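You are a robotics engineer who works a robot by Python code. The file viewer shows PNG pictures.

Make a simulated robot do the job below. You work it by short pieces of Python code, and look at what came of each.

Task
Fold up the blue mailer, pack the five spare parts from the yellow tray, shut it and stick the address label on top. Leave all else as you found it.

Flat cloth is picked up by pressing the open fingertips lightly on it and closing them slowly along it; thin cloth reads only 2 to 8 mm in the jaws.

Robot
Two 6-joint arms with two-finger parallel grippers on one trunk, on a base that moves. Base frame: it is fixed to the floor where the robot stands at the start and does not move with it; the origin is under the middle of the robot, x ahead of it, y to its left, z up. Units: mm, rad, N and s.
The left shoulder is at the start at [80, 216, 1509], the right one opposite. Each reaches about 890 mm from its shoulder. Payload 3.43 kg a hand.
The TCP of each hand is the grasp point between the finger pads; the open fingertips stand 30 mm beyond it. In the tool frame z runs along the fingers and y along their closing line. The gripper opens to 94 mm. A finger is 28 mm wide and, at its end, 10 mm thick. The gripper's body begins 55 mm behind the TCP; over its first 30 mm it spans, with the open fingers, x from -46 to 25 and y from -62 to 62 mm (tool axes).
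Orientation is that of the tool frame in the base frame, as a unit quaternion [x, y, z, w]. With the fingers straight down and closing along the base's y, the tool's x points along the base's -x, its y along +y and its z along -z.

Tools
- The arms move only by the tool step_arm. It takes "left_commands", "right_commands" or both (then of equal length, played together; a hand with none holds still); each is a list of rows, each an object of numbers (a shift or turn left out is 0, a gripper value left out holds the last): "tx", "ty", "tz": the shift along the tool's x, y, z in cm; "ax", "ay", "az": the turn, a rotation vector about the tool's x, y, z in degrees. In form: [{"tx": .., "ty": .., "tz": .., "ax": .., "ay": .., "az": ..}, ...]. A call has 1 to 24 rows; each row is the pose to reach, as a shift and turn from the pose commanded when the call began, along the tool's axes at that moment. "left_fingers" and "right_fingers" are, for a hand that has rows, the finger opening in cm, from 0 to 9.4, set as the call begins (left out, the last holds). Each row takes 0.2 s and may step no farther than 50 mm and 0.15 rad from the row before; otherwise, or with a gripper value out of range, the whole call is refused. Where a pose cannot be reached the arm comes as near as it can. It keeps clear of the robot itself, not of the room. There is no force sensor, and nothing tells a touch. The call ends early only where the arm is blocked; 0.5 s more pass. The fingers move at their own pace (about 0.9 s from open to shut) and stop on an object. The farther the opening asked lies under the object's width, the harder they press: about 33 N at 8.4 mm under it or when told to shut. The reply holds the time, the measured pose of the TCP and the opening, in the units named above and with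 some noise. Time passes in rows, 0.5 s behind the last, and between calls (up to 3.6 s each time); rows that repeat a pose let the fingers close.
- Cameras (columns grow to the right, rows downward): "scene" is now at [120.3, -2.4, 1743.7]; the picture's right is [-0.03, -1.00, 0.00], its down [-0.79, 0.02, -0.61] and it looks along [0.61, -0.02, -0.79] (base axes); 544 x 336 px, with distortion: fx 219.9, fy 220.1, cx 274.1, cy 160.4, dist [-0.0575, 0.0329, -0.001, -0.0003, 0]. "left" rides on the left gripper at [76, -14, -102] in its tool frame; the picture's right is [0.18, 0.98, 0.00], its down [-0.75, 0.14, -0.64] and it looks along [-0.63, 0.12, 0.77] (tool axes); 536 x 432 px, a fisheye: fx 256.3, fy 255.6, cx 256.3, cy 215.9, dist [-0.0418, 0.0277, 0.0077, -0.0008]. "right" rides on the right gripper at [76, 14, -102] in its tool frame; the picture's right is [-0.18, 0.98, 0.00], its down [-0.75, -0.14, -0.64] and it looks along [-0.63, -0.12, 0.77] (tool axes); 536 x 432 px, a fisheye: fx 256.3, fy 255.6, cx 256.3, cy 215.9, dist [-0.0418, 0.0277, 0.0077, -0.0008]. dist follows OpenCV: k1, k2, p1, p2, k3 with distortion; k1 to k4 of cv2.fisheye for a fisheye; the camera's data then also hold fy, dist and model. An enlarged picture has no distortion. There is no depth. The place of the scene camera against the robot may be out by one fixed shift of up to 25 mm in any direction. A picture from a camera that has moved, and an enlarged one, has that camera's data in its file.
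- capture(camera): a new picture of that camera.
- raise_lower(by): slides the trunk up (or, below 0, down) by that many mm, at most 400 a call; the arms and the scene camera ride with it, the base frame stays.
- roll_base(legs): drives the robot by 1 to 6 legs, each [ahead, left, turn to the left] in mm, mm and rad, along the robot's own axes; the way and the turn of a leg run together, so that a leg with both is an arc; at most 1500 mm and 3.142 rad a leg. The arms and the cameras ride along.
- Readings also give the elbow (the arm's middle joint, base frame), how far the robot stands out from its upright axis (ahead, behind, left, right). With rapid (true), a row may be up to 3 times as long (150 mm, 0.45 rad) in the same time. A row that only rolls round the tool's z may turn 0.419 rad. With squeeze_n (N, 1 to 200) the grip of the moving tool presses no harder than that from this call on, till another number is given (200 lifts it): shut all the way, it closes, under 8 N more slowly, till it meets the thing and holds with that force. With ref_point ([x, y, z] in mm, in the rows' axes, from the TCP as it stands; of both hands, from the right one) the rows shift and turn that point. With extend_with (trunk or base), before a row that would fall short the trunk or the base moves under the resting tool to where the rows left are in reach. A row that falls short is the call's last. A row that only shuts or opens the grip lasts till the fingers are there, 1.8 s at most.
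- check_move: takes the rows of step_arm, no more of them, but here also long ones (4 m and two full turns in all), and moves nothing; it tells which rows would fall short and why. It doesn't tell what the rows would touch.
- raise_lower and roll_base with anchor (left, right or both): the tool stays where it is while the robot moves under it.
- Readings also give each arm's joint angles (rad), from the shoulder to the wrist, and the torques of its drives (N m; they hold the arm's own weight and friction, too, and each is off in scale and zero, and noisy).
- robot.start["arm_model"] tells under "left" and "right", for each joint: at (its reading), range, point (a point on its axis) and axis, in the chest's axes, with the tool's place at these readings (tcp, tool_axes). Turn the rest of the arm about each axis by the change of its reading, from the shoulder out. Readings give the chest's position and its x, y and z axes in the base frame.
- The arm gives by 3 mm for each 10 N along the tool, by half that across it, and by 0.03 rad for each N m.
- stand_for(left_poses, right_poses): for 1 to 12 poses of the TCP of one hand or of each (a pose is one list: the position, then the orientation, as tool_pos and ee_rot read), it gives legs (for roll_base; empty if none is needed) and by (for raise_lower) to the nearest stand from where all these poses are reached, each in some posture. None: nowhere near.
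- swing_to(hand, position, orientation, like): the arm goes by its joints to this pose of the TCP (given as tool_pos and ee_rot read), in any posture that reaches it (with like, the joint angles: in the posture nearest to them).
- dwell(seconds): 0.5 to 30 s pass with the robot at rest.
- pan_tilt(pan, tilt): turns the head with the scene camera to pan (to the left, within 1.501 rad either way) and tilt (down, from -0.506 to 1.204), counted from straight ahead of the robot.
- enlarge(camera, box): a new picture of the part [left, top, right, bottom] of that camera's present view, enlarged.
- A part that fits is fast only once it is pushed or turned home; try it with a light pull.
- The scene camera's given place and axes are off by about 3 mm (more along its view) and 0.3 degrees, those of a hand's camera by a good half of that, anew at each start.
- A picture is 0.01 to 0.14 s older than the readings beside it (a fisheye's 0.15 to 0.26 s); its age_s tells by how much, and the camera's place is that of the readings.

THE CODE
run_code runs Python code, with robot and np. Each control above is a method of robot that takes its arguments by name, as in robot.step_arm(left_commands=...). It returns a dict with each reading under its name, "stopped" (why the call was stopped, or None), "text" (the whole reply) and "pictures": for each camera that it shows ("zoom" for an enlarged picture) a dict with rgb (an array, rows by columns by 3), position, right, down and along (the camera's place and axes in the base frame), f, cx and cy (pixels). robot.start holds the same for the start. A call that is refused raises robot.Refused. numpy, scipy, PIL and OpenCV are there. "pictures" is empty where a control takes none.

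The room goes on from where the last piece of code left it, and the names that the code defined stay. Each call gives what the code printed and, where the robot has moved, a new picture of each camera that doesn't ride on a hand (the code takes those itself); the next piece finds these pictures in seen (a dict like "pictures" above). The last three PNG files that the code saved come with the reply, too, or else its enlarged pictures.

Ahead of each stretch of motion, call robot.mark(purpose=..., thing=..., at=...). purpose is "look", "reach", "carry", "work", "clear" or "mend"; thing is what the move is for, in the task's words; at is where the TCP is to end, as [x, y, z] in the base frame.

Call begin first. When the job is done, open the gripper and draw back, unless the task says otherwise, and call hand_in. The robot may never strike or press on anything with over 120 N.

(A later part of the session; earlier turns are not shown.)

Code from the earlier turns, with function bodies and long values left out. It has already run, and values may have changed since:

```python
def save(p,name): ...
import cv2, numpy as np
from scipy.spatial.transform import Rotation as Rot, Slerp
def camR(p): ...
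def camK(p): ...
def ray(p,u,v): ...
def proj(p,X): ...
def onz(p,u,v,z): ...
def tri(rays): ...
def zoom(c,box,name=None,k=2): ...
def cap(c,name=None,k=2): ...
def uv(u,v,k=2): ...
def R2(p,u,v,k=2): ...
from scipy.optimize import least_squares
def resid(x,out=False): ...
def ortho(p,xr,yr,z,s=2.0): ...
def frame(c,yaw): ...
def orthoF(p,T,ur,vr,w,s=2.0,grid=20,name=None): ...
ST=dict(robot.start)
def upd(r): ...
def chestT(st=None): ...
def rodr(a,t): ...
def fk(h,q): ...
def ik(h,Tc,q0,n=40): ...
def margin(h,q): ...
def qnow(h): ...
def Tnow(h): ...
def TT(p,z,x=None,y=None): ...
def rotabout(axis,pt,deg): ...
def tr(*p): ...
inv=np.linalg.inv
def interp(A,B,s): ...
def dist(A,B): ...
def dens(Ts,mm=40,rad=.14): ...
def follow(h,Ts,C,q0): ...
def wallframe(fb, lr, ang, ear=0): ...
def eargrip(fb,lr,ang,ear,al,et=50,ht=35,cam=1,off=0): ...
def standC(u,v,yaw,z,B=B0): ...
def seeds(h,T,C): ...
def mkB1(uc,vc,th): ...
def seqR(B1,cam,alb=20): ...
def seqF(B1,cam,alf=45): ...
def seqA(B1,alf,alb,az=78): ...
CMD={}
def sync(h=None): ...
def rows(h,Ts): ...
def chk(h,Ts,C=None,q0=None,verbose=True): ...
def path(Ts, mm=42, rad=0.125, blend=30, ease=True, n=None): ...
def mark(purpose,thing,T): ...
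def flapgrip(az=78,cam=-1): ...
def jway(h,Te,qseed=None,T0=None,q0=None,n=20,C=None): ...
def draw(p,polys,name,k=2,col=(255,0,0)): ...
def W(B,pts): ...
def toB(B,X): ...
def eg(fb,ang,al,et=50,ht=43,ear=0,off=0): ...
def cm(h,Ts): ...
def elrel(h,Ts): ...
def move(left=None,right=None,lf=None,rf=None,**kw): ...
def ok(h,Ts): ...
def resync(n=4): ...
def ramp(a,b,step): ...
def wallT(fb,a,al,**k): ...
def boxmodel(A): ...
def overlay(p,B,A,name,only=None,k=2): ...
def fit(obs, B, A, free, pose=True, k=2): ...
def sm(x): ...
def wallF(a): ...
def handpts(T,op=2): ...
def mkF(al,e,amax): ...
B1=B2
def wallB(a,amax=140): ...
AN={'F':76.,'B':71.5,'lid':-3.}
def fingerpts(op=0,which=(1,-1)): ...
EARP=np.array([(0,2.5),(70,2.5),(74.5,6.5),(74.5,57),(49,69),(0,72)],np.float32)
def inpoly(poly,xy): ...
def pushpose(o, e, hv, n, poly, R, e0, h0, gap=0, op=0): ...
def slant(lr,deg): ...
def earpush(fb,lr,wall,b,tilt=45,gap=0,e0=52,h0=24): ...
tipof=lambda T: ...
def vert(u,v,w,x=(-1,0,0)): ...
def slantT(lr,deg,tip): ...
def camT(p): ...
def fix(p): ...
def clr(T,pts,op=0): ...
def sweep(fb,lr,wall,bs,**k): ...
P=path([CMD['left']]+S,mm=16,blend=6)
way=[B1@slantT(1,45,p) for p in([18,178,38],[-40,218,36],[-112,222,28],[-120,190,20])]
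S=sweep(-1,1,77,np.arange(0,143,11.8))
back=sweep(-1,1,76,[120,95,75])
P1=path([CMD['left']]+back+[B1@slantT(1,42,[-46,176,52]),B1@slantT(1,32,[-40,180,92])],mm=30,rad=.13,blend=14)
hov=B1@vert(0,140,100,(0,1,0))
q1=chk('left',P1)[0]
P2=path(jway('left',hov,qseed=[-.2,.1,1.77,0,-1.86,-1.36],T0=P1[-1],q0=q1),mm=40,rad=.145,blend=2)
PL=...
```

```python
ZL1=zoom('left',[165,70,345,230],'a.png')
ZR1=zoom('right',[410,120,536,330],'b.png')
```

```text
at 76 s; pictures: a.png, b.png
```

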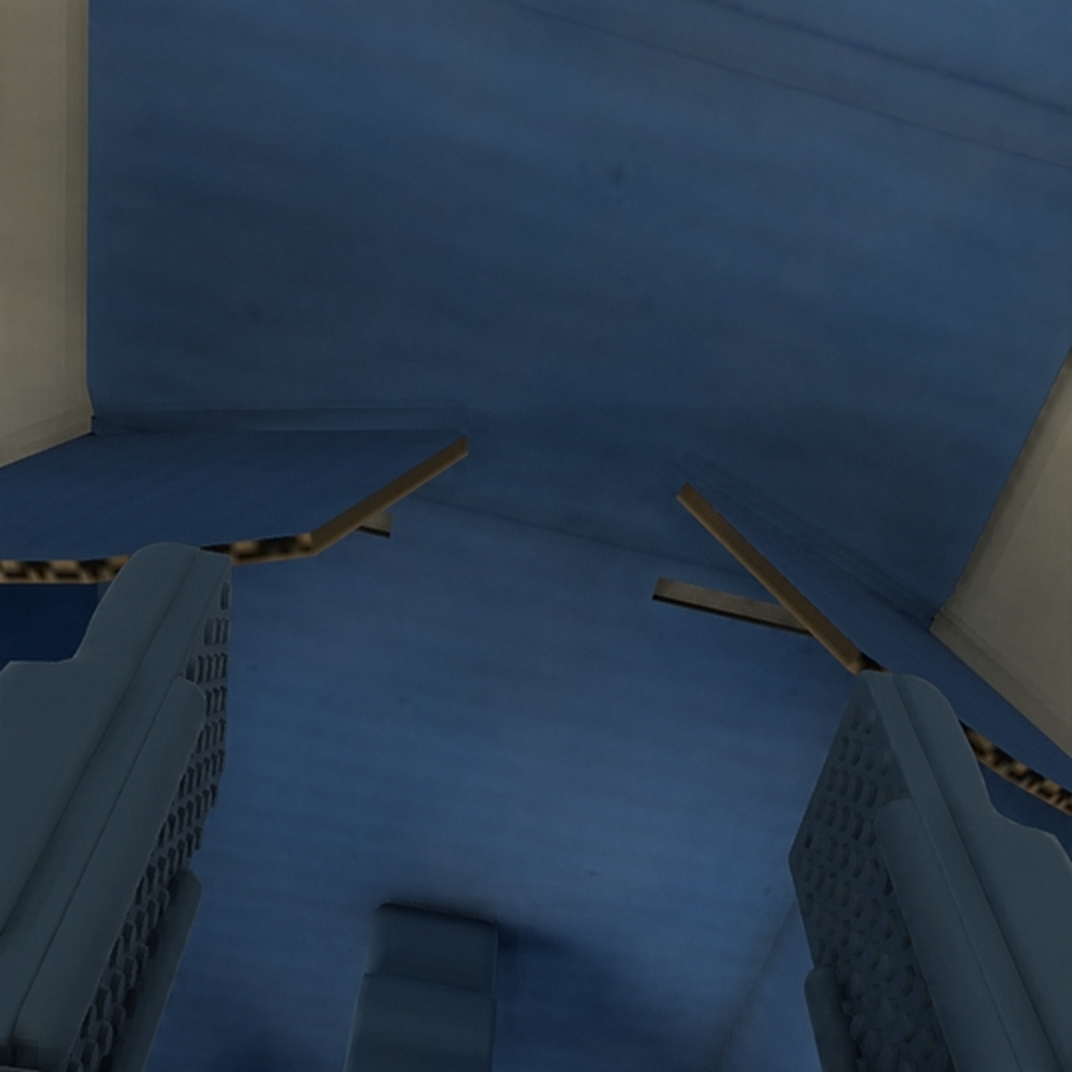

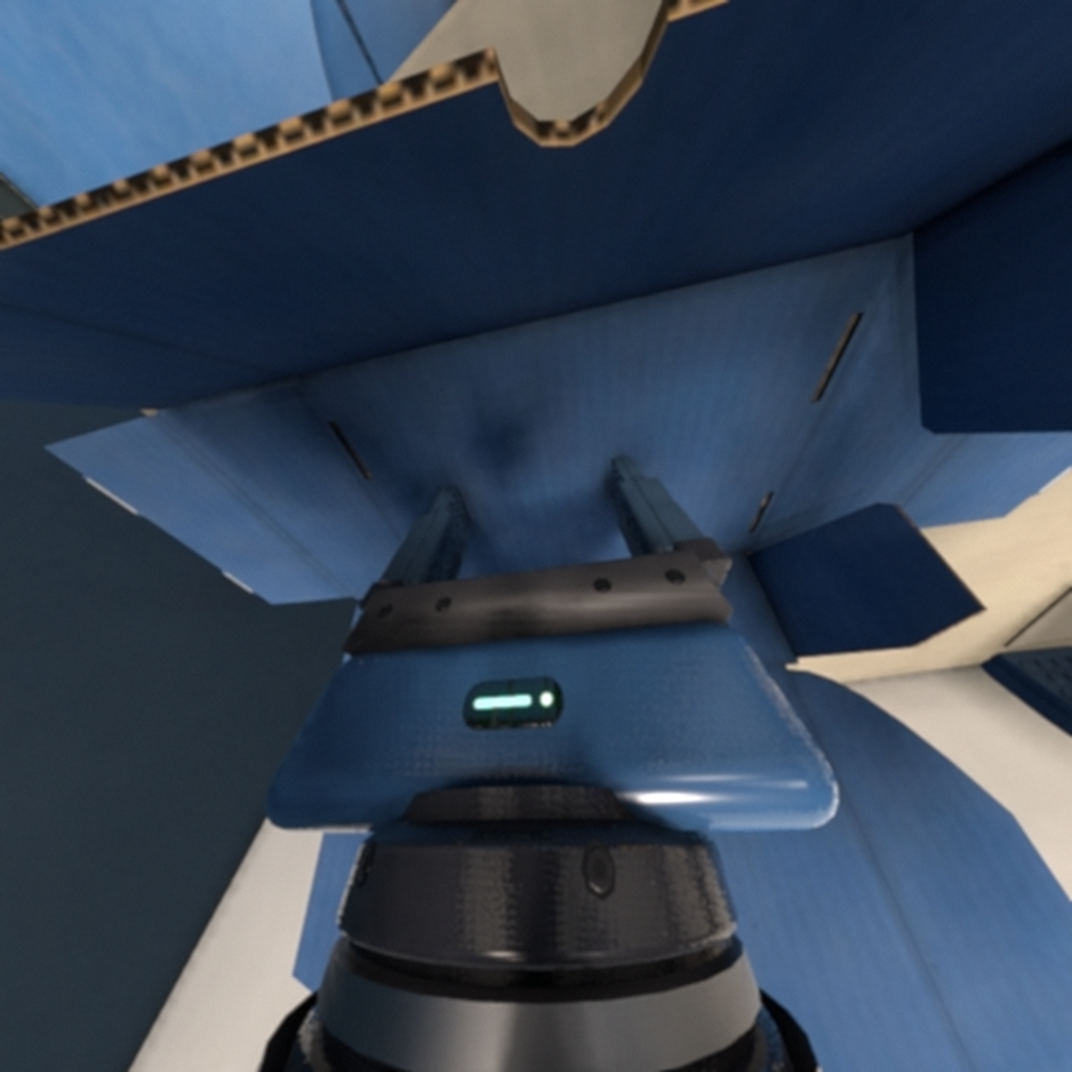

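```python
Tn=Tnow('left')
for a in ((231,557),(862,673),(790,860)):
    o,d=R2(ZL1,*a);o=toB(Tn,o);d=Tn[:3,:3].T@d;t=(30-o[2])/d[2];print('tip',o+t*d)
print('ear B tip top',toB(B1,tri([R2(ZL1,855,664),R2(ZR1,983,608)])[0]),'bottom',toB(B1,tri([R2(ZL1,684,491),R2(ZR1,898,505)])[0]),'ear F bottom',toB(B1,tri([R2(ZL1,467,444),R2(ZR1,933,432)])[0]))
B2,A=fit([(ZL1,'eFL',2,467,444),(ZL1,'eFL',3,312,545),(ZL1,'eBL',2,684,491),(ZL1,'eBL',3,855,664),(ZR1,'eBL',2,898,505),(ZR1,'eBL',3,983,608),(ZR1,'eBL',4,911,644),(ZR1,'eBL',5,795,656),(ZR1,'eFL',2,933,432),
 (PL,'F',2,237,303),(PL,'oL',1,367,89),(PL,'oL',2,718,175),(PL,'iL',2,760,18),(ZR1,'iR',1,46,447),(ZR1,'iR',2,272,604),(PL,'wL',6,1068,540),(PL,'wL',5,953,411)],B1,AN,['F','B','eFL','eBL','lid'])
m=boxmodel(A)
for n in('eFL','eBL'): print(n,W(inv(B1)@B2,m[n]).round(1).tolist())
```

```text
tip [ 13.78 -35.45  30.  ]
tip [13.02 37.41 30.  ]
tip [-14.59  37.41  30.  ]
ear B tip top [ 41.74 147.51  80.59] bottom [ 22.15 149.49  35.64] ear F bottom [-11.52 147.65  29.1 ]
shift [ 2.5   1.04 -1.38] {'F': np.float64(68.3), 'B': np.float64(68.0), 'eFL': np.float64(70.6), 'eBL': np.float64(69.7), 'lid': np.float64(6.8)} res [1.3 0.2 1.  2.6 2.5 1.  2.5 3.  4.4 2.8 3.6 1.1 3.4 2.2 1.8 3.2 5.5]
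eFL [[-74.5, 125.4, 3.5], [-12.6, 147.2, 27.9], [-10.1, 148.7, 33.2], [-28.8, 149.1, 80.1], [-55.8, 141.3, 82.4], [-100.2, 126.0, 68.0]]
eBL [[85.4, 121.6, 3.5], [25.1, 147.3, 28.0], [22.7, 148.9, 33.3], [41.5, 148.5, 80.1], [68.0, 139.0, 82.3], [111.3, 121.0, 67.9]]
at 76 s; pictures: none, as the robot has not moved
```

```python
B1=B2;AN=A
def lp(w,u=0.5): return B1@vert(u,144.5,w,(0,1,0))
mark('work','left ears of the blue mailer',lp(63))
move(left=[lp(93),lp(86),lp(81),lp(78.3)],lf=80)
print(ST['left_joint torques'])
move(left=[lp(78.3),lp(77),lp(74.5)],lf=66)
print(ST['left_joint torques'])
PL=cap('left','a.png');PR=cap('right','b.png')
```

```text
left t 77.2 pos [ 801.4 -349.7  991.2] dev [0.08 1.05 2.9 ] rot 0.009 grip 79.3
[-0.63, 7.34, 0.17, 3.94, 0.25, 0.26, -0.26]
left t 78.6 pos [ 802.8 -349.7  988.7] dev [1.48 1.05 4.2 ] rot 0.011 grip 66.0
[-0.29, 6.75, 0.39, 3.34, 0.38, 0.41, -0.35]
at 79 s; pictures: scene, a.png, b.png
```

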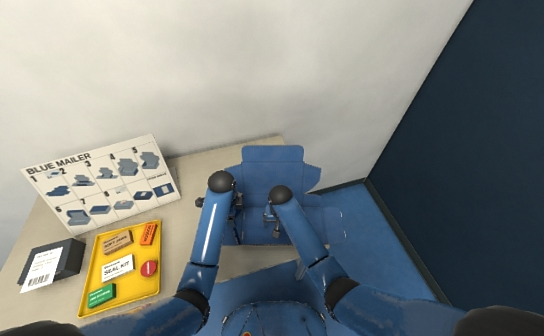

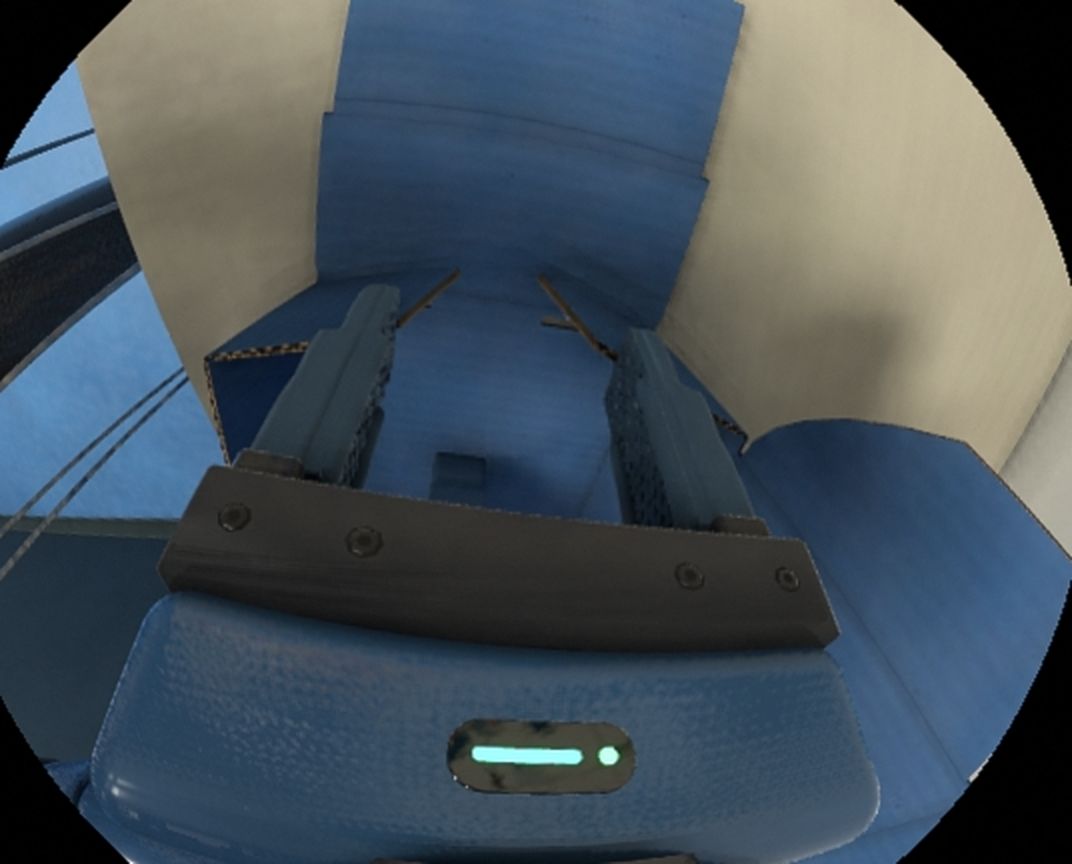

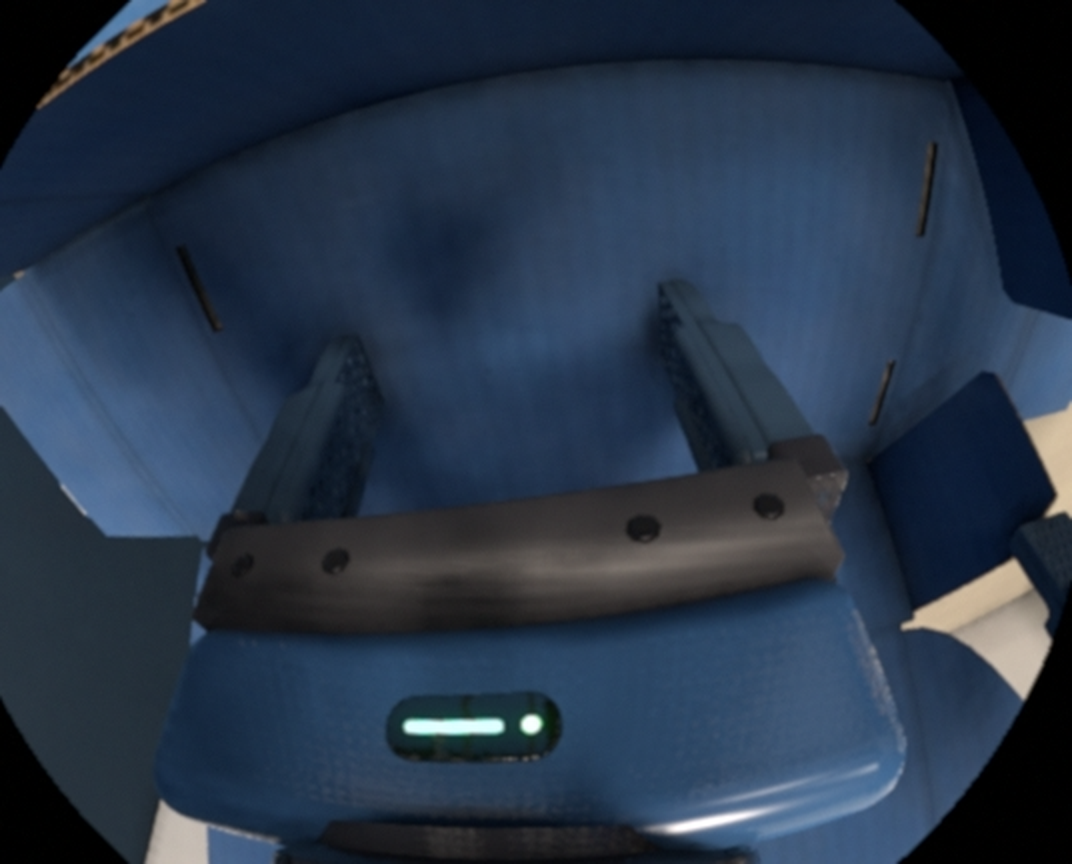

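```python
move(left=[lp(74),lp(72.5),lp(69.5)],lf=52)
move(left=[lp(69),lp(67.5),lp(64.5)],lf=39)
move(left=[lp(64),lp(63),lp(62)],lf=29)
print(ST['left_joint torques'])
A=dict(AN,F=87,B=87,lid=0)
PL=cap('left');overlay(PL,B1,A,'a.png',only=['eBL','B','F','eFL','wL','oL'])
PR=cap('right');overlay(PR,B1,A,'b.png',only=['eBL','B','F','eFL','wL','slotRF','slotLB','eFR','iR'])
Z=fix(zoom('scene',[190,130,360,270]));overlay(Z,B1,A,'c.png')
```

```text
left t 79.8 pos [ 803.2 -349.2  984.6] dev [1.88 1.55 5.1 ] rot 0.012 grip 50.8
left t 80.9 pos [ 801.6 -349.   980.3] dev [0.28 1.75 5.8 ] rot 0.013 grip 37.3
left t 81.9 pos [ 802.8 -347.7  975.1] dev [1.48 3.05 3.1 ] rot 0.006 grip 27.4
[-1.22, 7.04, 0.19, 3.52, 0.61, 0.64, -0.29]
at 82 s; pictures: scene, a.png, b.png, c.png
```

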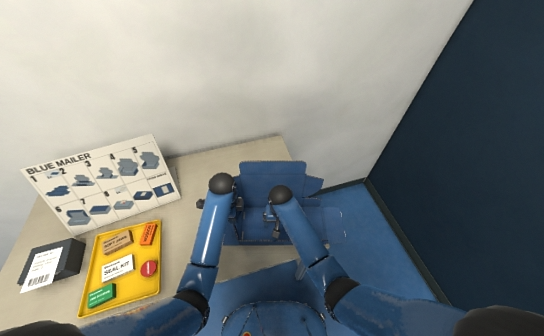

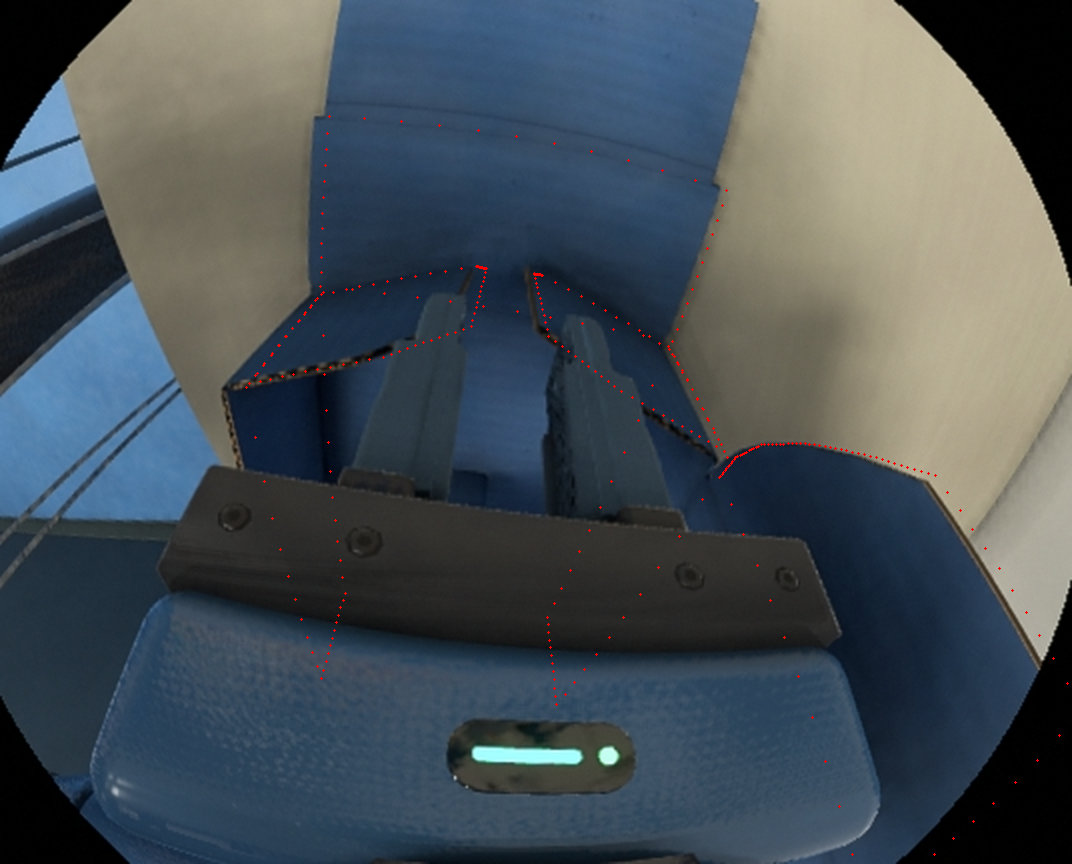

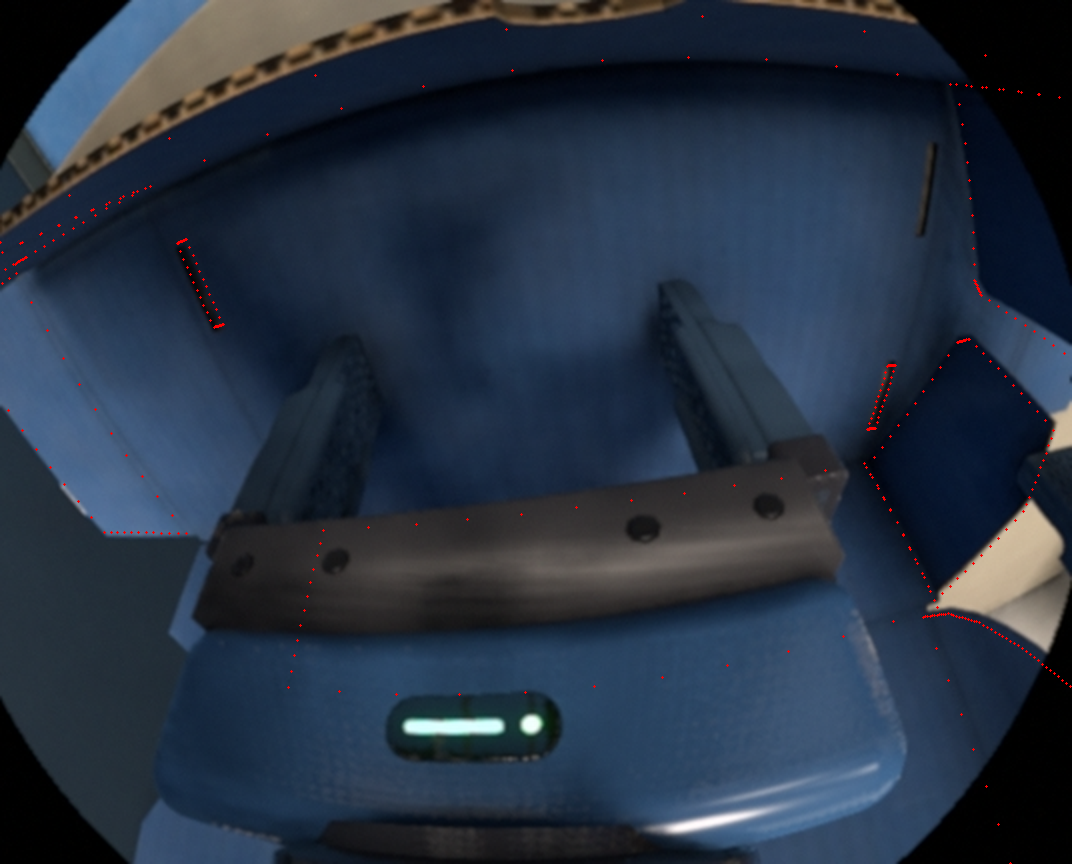

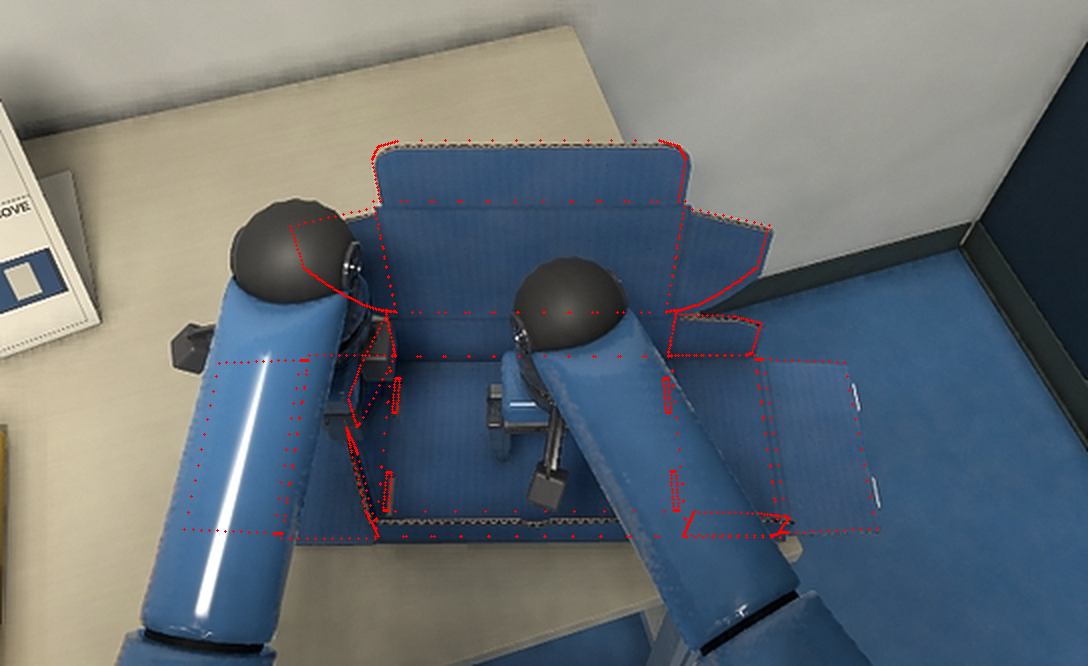

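```python
def handcloud(op=0):
    pts=[fingerpts(op)[::2]]
    def boxs(x,y,z,st=8):
        g=[np.linspace(a,b,max(2,int((b-a)/st)+1)) for a,b in(x,y,z)];G=np.stack(np.meshgrid(*g),-1).reshape(-1,3)
        m=np.zeros(len(G),bool)
        for j,(a,b) in enumerate((x,y,z)): m|=(np.abs(G[:,j]-a)<1e-6)|(np.abs(G[:,j]-b)<1e-6)
        return G[m]
    pts+=[boxs((-23,23),(-max(52,op/2+15),max(52,op/2+15)),(-72,-55)),boxs((-25,25),(-62,62),(-102,-72)),boxs((-46,-25),(-28,28),(-104,-72)),boxs((68,108),(-32,32),(-138,-95))]
    for z,r in((-110,36),(-125,38),(-145,42),(-165,44),(-185,48),(-205,50),(-225,45),(-245,28)):
        pts.append(np.array([[r*np.cos(t),r*np.sin(t),z] for t in np.linspace(0,6.28,28)]))
    return pts
HNAMES=['finger','rail','body','bulge','cam']+['wrist']*8
def clear(Ts,A,op=0,B=None,skip=(),lim=10,table=True):
    # nearest approach of hand parts to box panels (hand poses in the world)
    B=B1 if B is None else B
    m=boxmodel(A);hc=handcloud(op);out={}
    Pn=[]
    for n,P in m.items():
        if n.startswith('slot') or n in skip: continue
        o=P[0];a=P[1]-o;a/=np.linalg.norm(a);nn=np.cross(P[1]-o,P[-1]-o);nn/=np.linalg.norm(nn);b=np.cross(nn,a)
        Pn.append((n,o,a,b,nn,np.stack([(P-o)@a,(P-o)@b],1).astype(np.float32)))
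    for i,T in enumerate(Ts):
        D=inv(B)@T
        for hn,c in zip(HNAMES,hc):
            X=c@D[:3,:3].T+D[:3,3]
            for n,o,a,b,nn,poly in Pn:
                d=(X-o)@nn;k=np.where(np.abs(d)<lim)[0]
                if not len(k):continue
                xy=np.stack([(X[k]-o)@a,(X[k]-o)@b],1);lo=poly.min(0)-lim;hi=poly.max(0)+lim;mm=((xy>lo)&(xy<hi)).all(1)
                for (p,q),dd in zip(xy[mm],d[k][mm]):
                    s=max(0,-cv2.pointPolygonTest(poly,(float(p),float(q)),True));e=np.hypot(s,dd)
                    if e<lim and e<out.get((hn,n),(99,0))[0]: out[(hn,n)]=(round(float(e),1),i)
    print('near:',out);return out
mark('work','left ears of the blue mailer',lp(77))
move(left=[lp(63.5),lp(66.5)],lf=39)
move(left=[lp(68),lp(70.5)],lf=50)
move(left=[lp(71.8),lp(73.4)],lf=61)
A=dict(AN,F=75,B=75,lid=0)
PL=cap('left');overlay(PL,B1,A,'a.png',only=['eBL','B','F','eFL','wL','oL'])
Z=fix(zoom('scene',[190,130,360,270]));overlay(Z,B1,A,'c.png')
```

```text
left t 82.7 pos [ 801.8 -348.9  981.8] dev [0.48 1.85 5.3 ] rot 0.005 grip 38.3
left t 83.6 pos [ 803.9 -347.5  985.2] dev [2.58 3.25 4.7 ] rot 0.007 grip 49.6
left t 84.5 pos [ 804.  -348.6  987.5] dev [2.68 2.15 4.1 ] rot 0.009 grip 59.9
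at 85 s; pictures: scene, a.png, c.png
```

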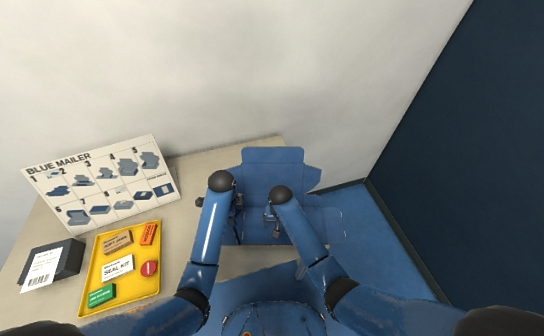

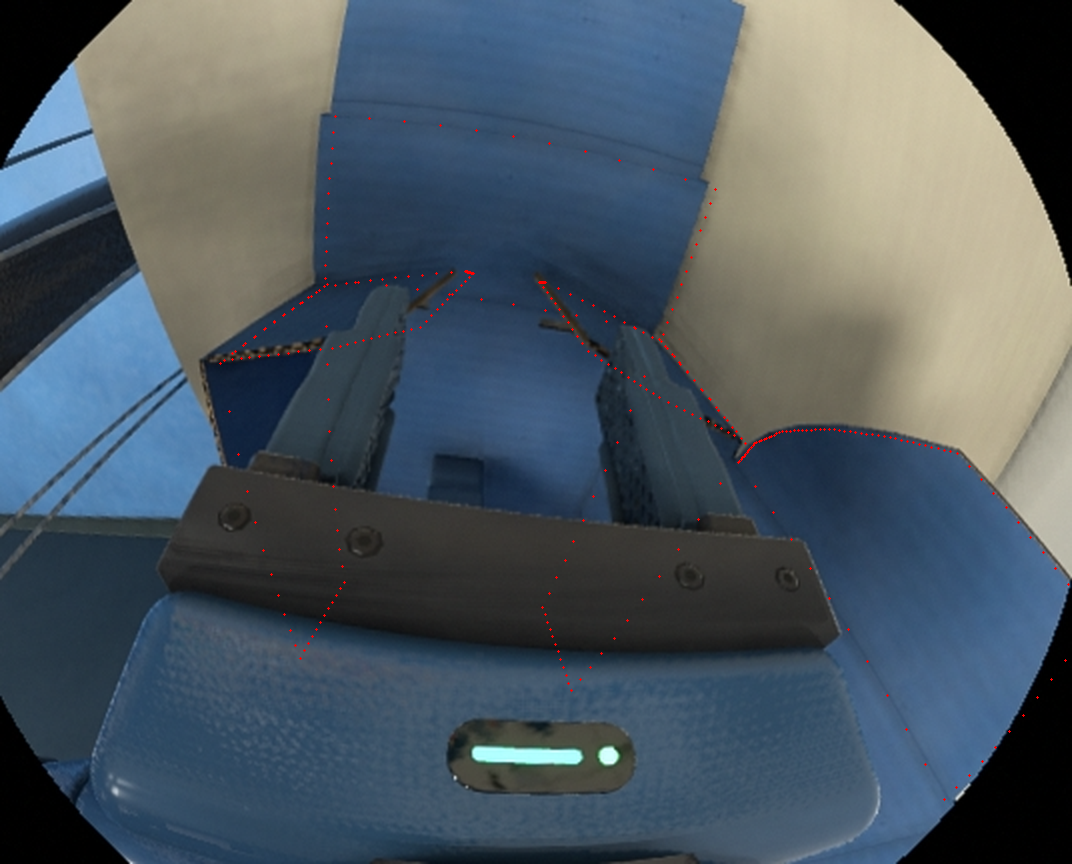

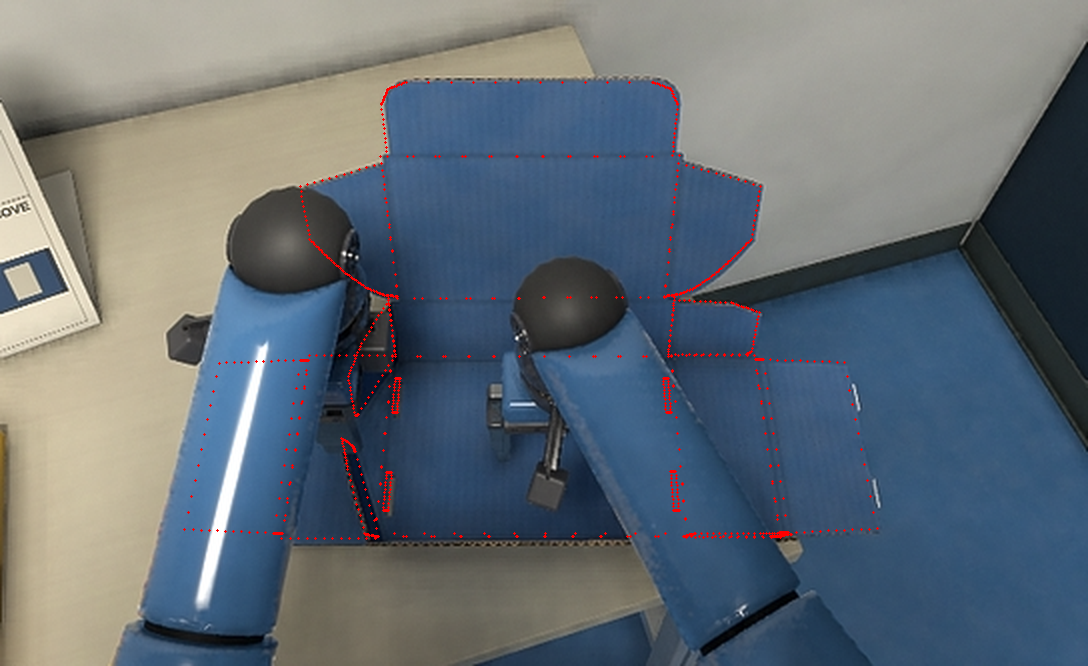

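```python
AN=dict(AN,F=73,B=74.5,lid=0,eFR=0,eBR=-5)
def earpush2(fb,lr,wall,b,tilt=45,e0=52,h0=24):
    o,e,hv,n=wallframe(fb,lr,wall,b);return B1@pushpose(o,e,hv,n,EARP,slant(lr,tilt),e0,h0)
Rs=B1@slantT(-1,45,[126,-182,18])
P1=path([CMD['right'],B1@vert(0,-30,22),B1@slantT(-1,18,[5,-130,42]),B1@slantT(-1,42,[40,-228,38]),B1@slantT(-1,45,[122,-226,26]),Rs],mm=44,rad=.13,blend=20)
clear(P1[1:],AN,0)
bs=np.arange(0,133,11)
S=[earpush2(1,-1,74.5,b) for b in bs]
for b,T in zip(bs,S): 
    if b%33==0: clear([T],dict(AN,eBR=b))
P2=path([Rs]+S,mm=17,blend=6)
if ok('right',P1+P2):
    mark('reach','right back ear of the blue mailer',Rs)
    move(right=P1,rf=0)
    PR=cap('right');overlay(PR,B1,AN,'a.png',only=['eBR','B','wR','oR'])
    mark('work','right back ear of the blue mailer',P2[-1])
    move(right=P2)
    Z=fix(zoom('scene',[190,130,360,270]));overlay(Z,B1,dict(AN,eBR=132),'c.png')
```

```text
near: {}
near: {('finger', 'eBR'): (1.1, 0)}
near: {('finger', 'eBR'): (1.1, 0)}
near: {('finger', 'eBR'): (1.2, 0)}
near: {('finger', 'eBR'): (1.2, 0)}
near: {('finger', 'eBR'): (1.2, 0)}
right n 20 err 0.000 mg [1.45 1.22 0.7  2.08 0.22 2.56] qend [ 0.13  0.17  1.38  0.78 -1.63 -0.09] elbow z 1118 maxdq 0.27
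CM right 20 every row is in reach
right t 87.7 pos [ 860.1 -715.5  919.8] dev [0.91 0.36 0.59] rot 0.002 grip 0.1
right t 90.2 pos [ 788.5 -617.2  938.2] dev [-1.03  0.04 -0.15] rot 0.005 grip 0.1
at 90 s; pictures: scene, a.png, c.png
```

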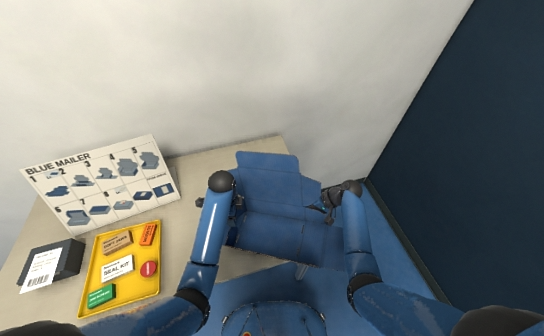

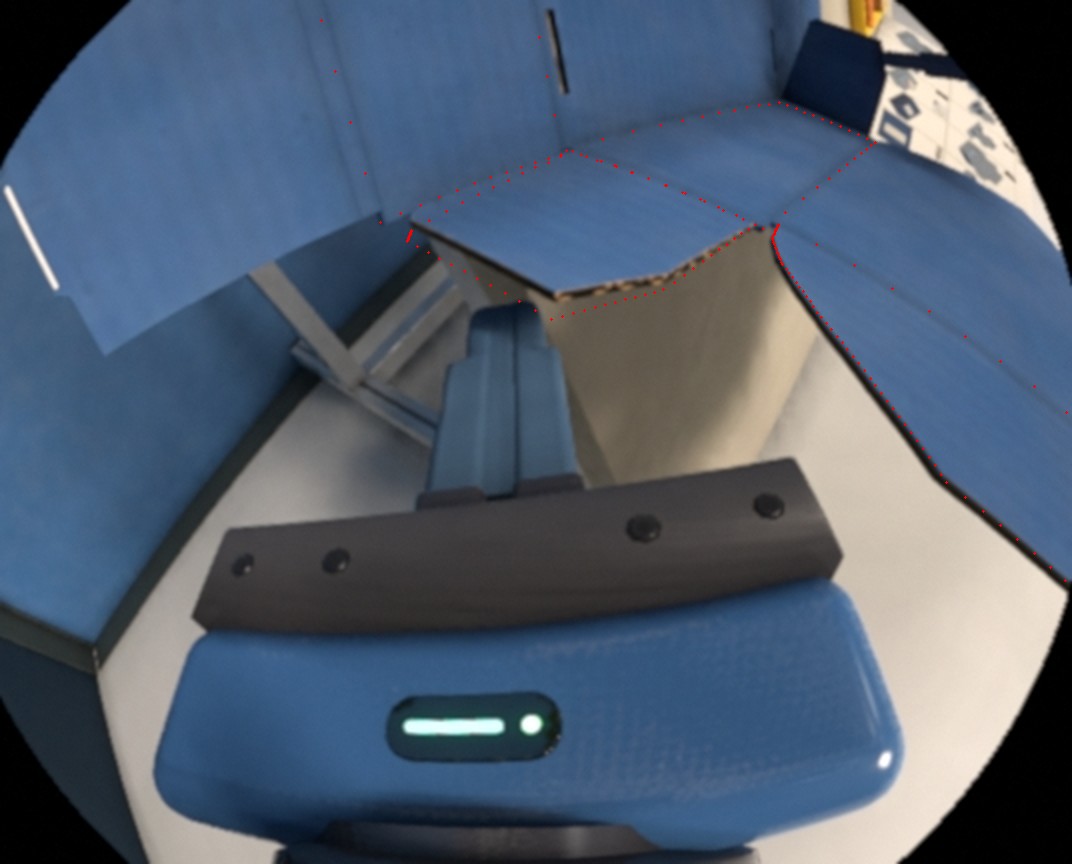

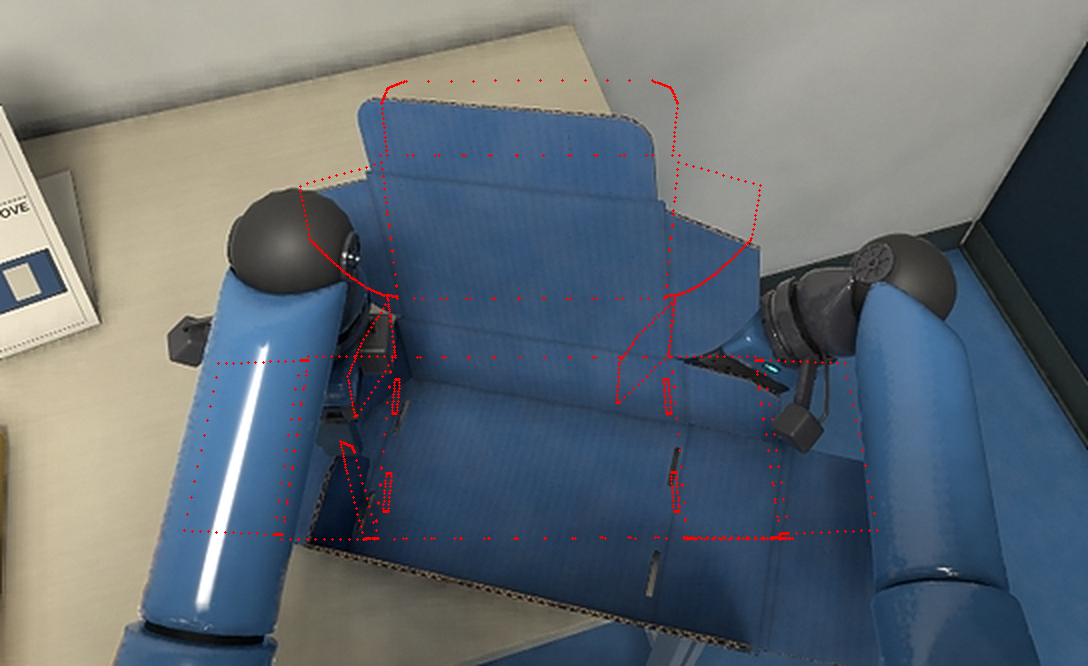

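```python
PR=cap('right','a.png');PL=cap('left','b.png')
Z=fix(zoom('scene',[200,140,370,290],'c.png'))
print(ST['left_tool_pos'],ST['left_grip_width'],ST['left_joint torques'],toB(B1,ST['left_tool_pos']))
```

```text
[804.0, -348.2, 985.6] 60.6 [-1.09, 8.74, 0.46, 4.94, 0.6, 0.07, -0.31] [  2.66 147.51 105.6 ]
at 90 s; pictures: a.png, b.png, c.png
```

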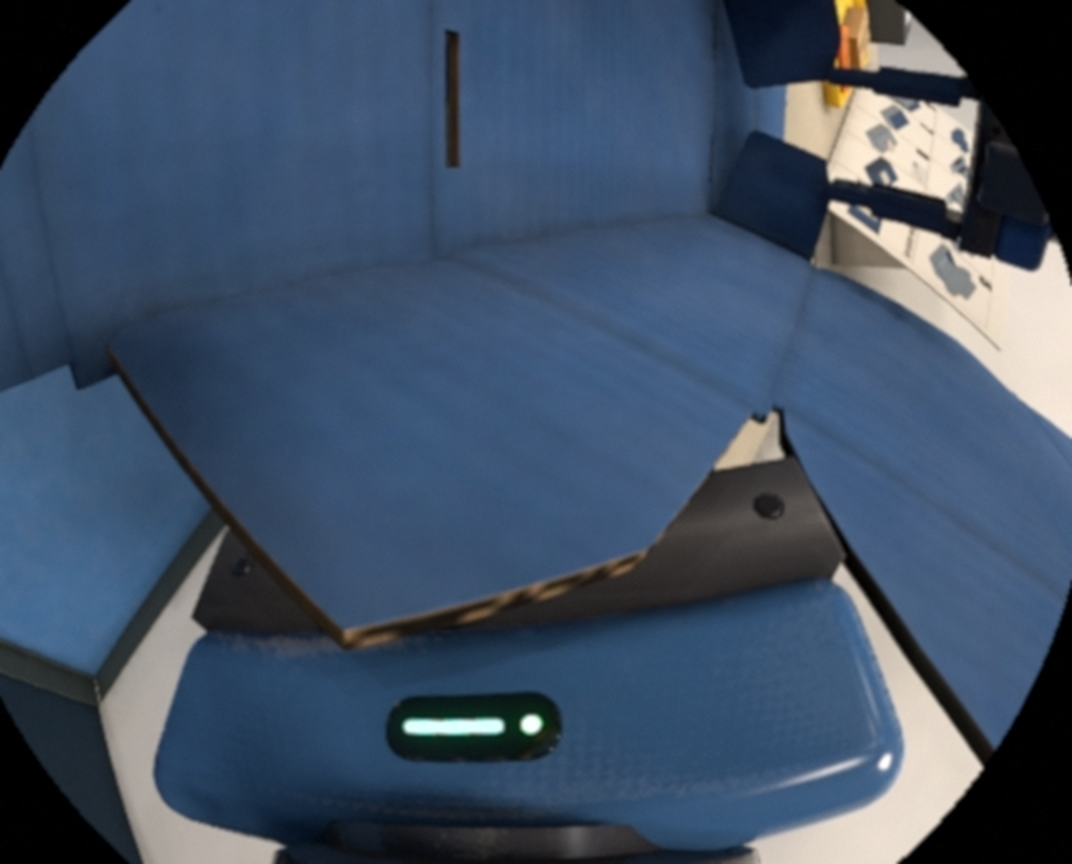

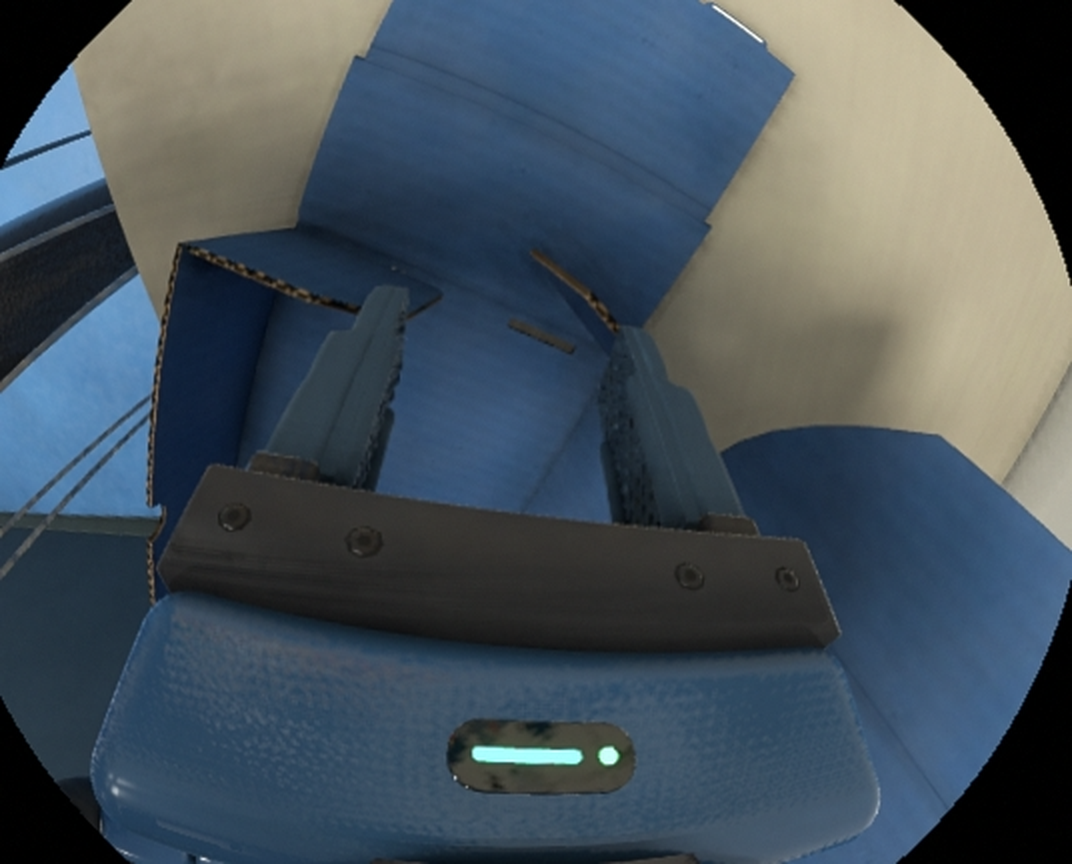

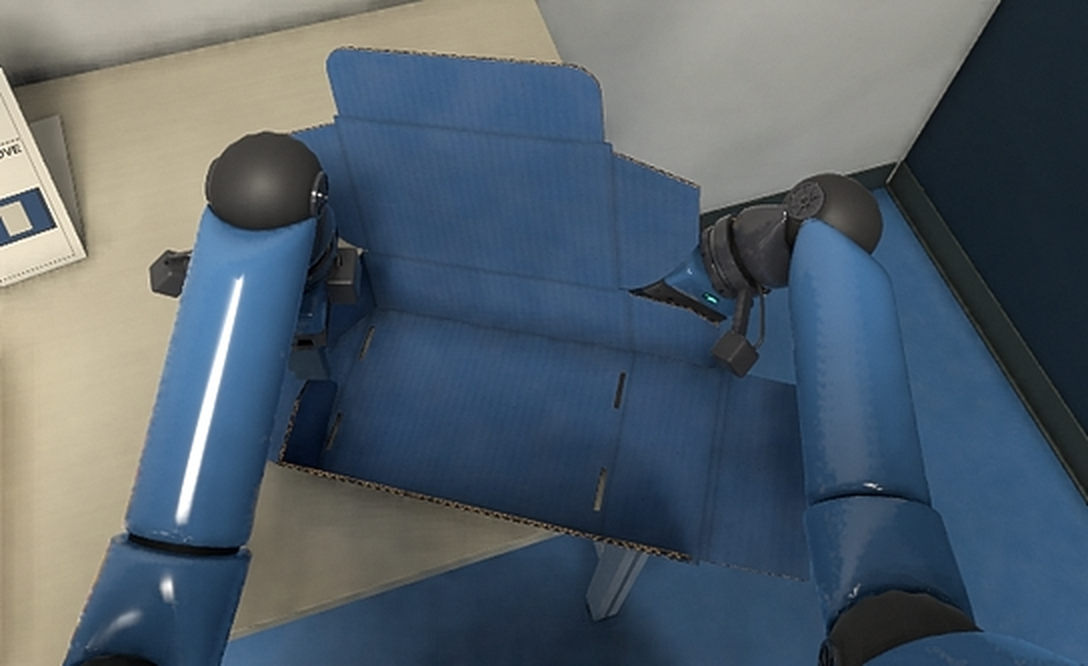

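```python
def fit6(obs,B,A,free,k=2,tilt=True):
    def unpack(x):
        D=np.eye(4);D[:3,:3]=Rot.from_rotvec(np.radians(x[3:6])).as_matrix();D[:3,3]=x[:3]
        An=dict(A);An.update(dict(zip(free,x[6:])));return B@D,An
    def f(x):
        Bn,An=unpack(x);m=boxmodel(An);r=[]
        for p,n,i,u,v in obs:
            X=W(Bn,m[n][i])[0];o,d=R2(p,u,v,k);r+=list(np.cross(X-o,d))
        return np.r_[r,x[:6]*.003,(x[6:]-[A.get(n,0) for n in free])*.003]
    s=least_squares(f,np.r_[np.zeros(6),[A.get(n,0) for n in free]])
    Bn,An=unpack(s.x);print('pose',s.x[:6],{n:round(float(An[n]),1) for n in free},'res',np.linalg.norm(s.fun[:3*len(obs)].reshape(-1,3),axis=1).round(1))
    return Bn,An
B3,A3=fit6([(PR,'eBR',3,343,640),(PR,'eBR',4,644,555),(PR,'eBR',5,755,417),(PR,'base',3,437,258),(PR,'base',2,710,213),(PR,'eBL',2,757,132),(PL,'F',2,181,245),(PL,'eBL',2,533,252),(PL,'eFL',2,441,296),
 (Z,'F',2,270,461),(Z,'lid',1,611,144),(Z,'lid',2,334,116),(Z,'wR',6,698,186),(Z,'base',3,627,351),(Z,'iR',1,808,580),(Z,'eFR',3,691,560),(Z,'B',1,631,290)],B1,AN,['F','B','eBR','eBL','eFL','lid'])
overlay(Z,B3,A3,'a.png')
Rb=B1@slantT(-1,45,[84,-228,30])
P=path([CMD['right'],B1@slantT(-1,45,[58,-135,29]),B1@slantT(-1,45,[74,-180,22]),Rb],mm=20,blend=14)
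clear([CMD['right']],A3,B=B3)
for T in P[::2]: clear([T],A3,B=B3)
```

```text
pose [-48.56  12.    28.4  -10.92   2.29 -15.26] {'F': 75.9, 'B': 75.7, 'eBR': 7.3, 'eBL': 63.6, 'eFL': 88.2, 'lid': 0.4} res [2.7 0.4 0.7 3.1 0.8 2.4 1.7 0.8 0.9 2.5 2.1 2.1 0.9 5.5 0.7 4.1 3.3]
near: {('rail', 'eBR'): (4.9, 0), ('rail', 'wR'): (2.9, 0), ('body', 'wR'): (0.2, 0)}
near: {('rail', 'wR'): (6.2, 0), ('body', 'wR'): (0.0, 0)}
near: {}
near: {}
near: {}
at 90 s; pictures: a.png
```

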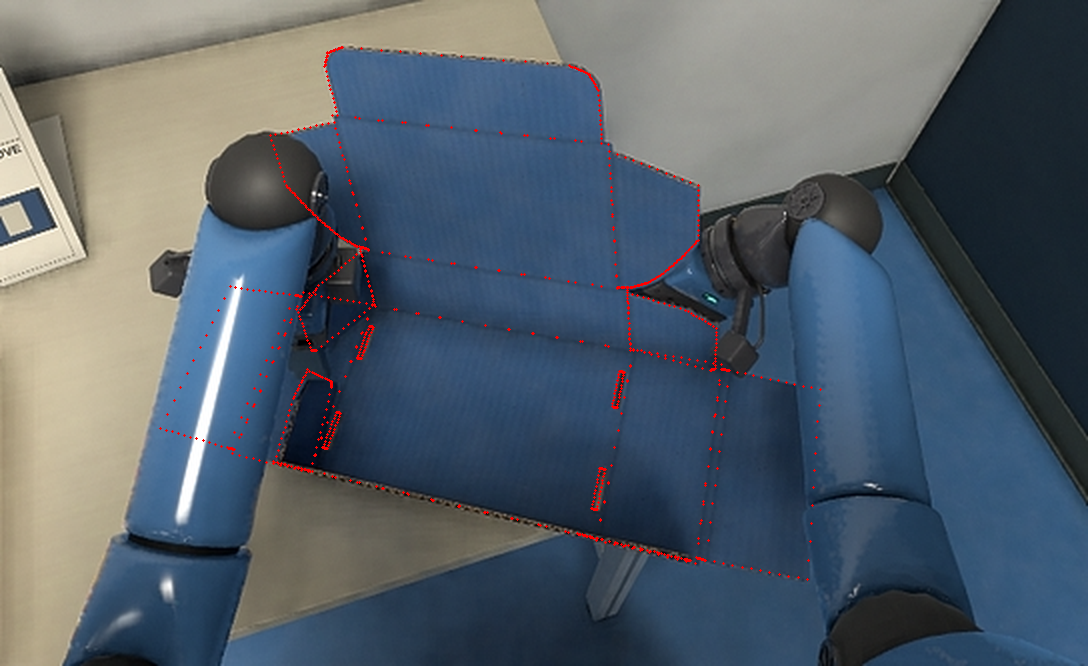

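```python
if ok('right',P):
    mark('mend','blue mailer',Rb)
    move(right=P)
    PR=cap('right','a.png');PL=cap('left','b.png')
    Z=fix(zoom('scene',[200,140,370,290],'c.png'))
    print(ST['left_tool_pos'],ST['left_grip_width'],toB(B1,ST['left_tool_pos']))
```

```text
right n 8 err 0.000 mg [1.48 1.34 0.97 2.08 0.3  2.64] qend [ 0.39  0.41  1.    0.73 -1.71 -0.36] elbow z 1128 maxdq 0.06
CM right 8 every row is in reach
right t 92.5 pos [ 810.5 -752.9  932.3] dev [1.21 0.24 1.09] rot 0.002 grip 0.1
[804.1, -349.3, 984.9] 60.5 [  2.96 146.45 104.9 ]
at 93 s; pictures: scene, a.png, b.png, c.png
```

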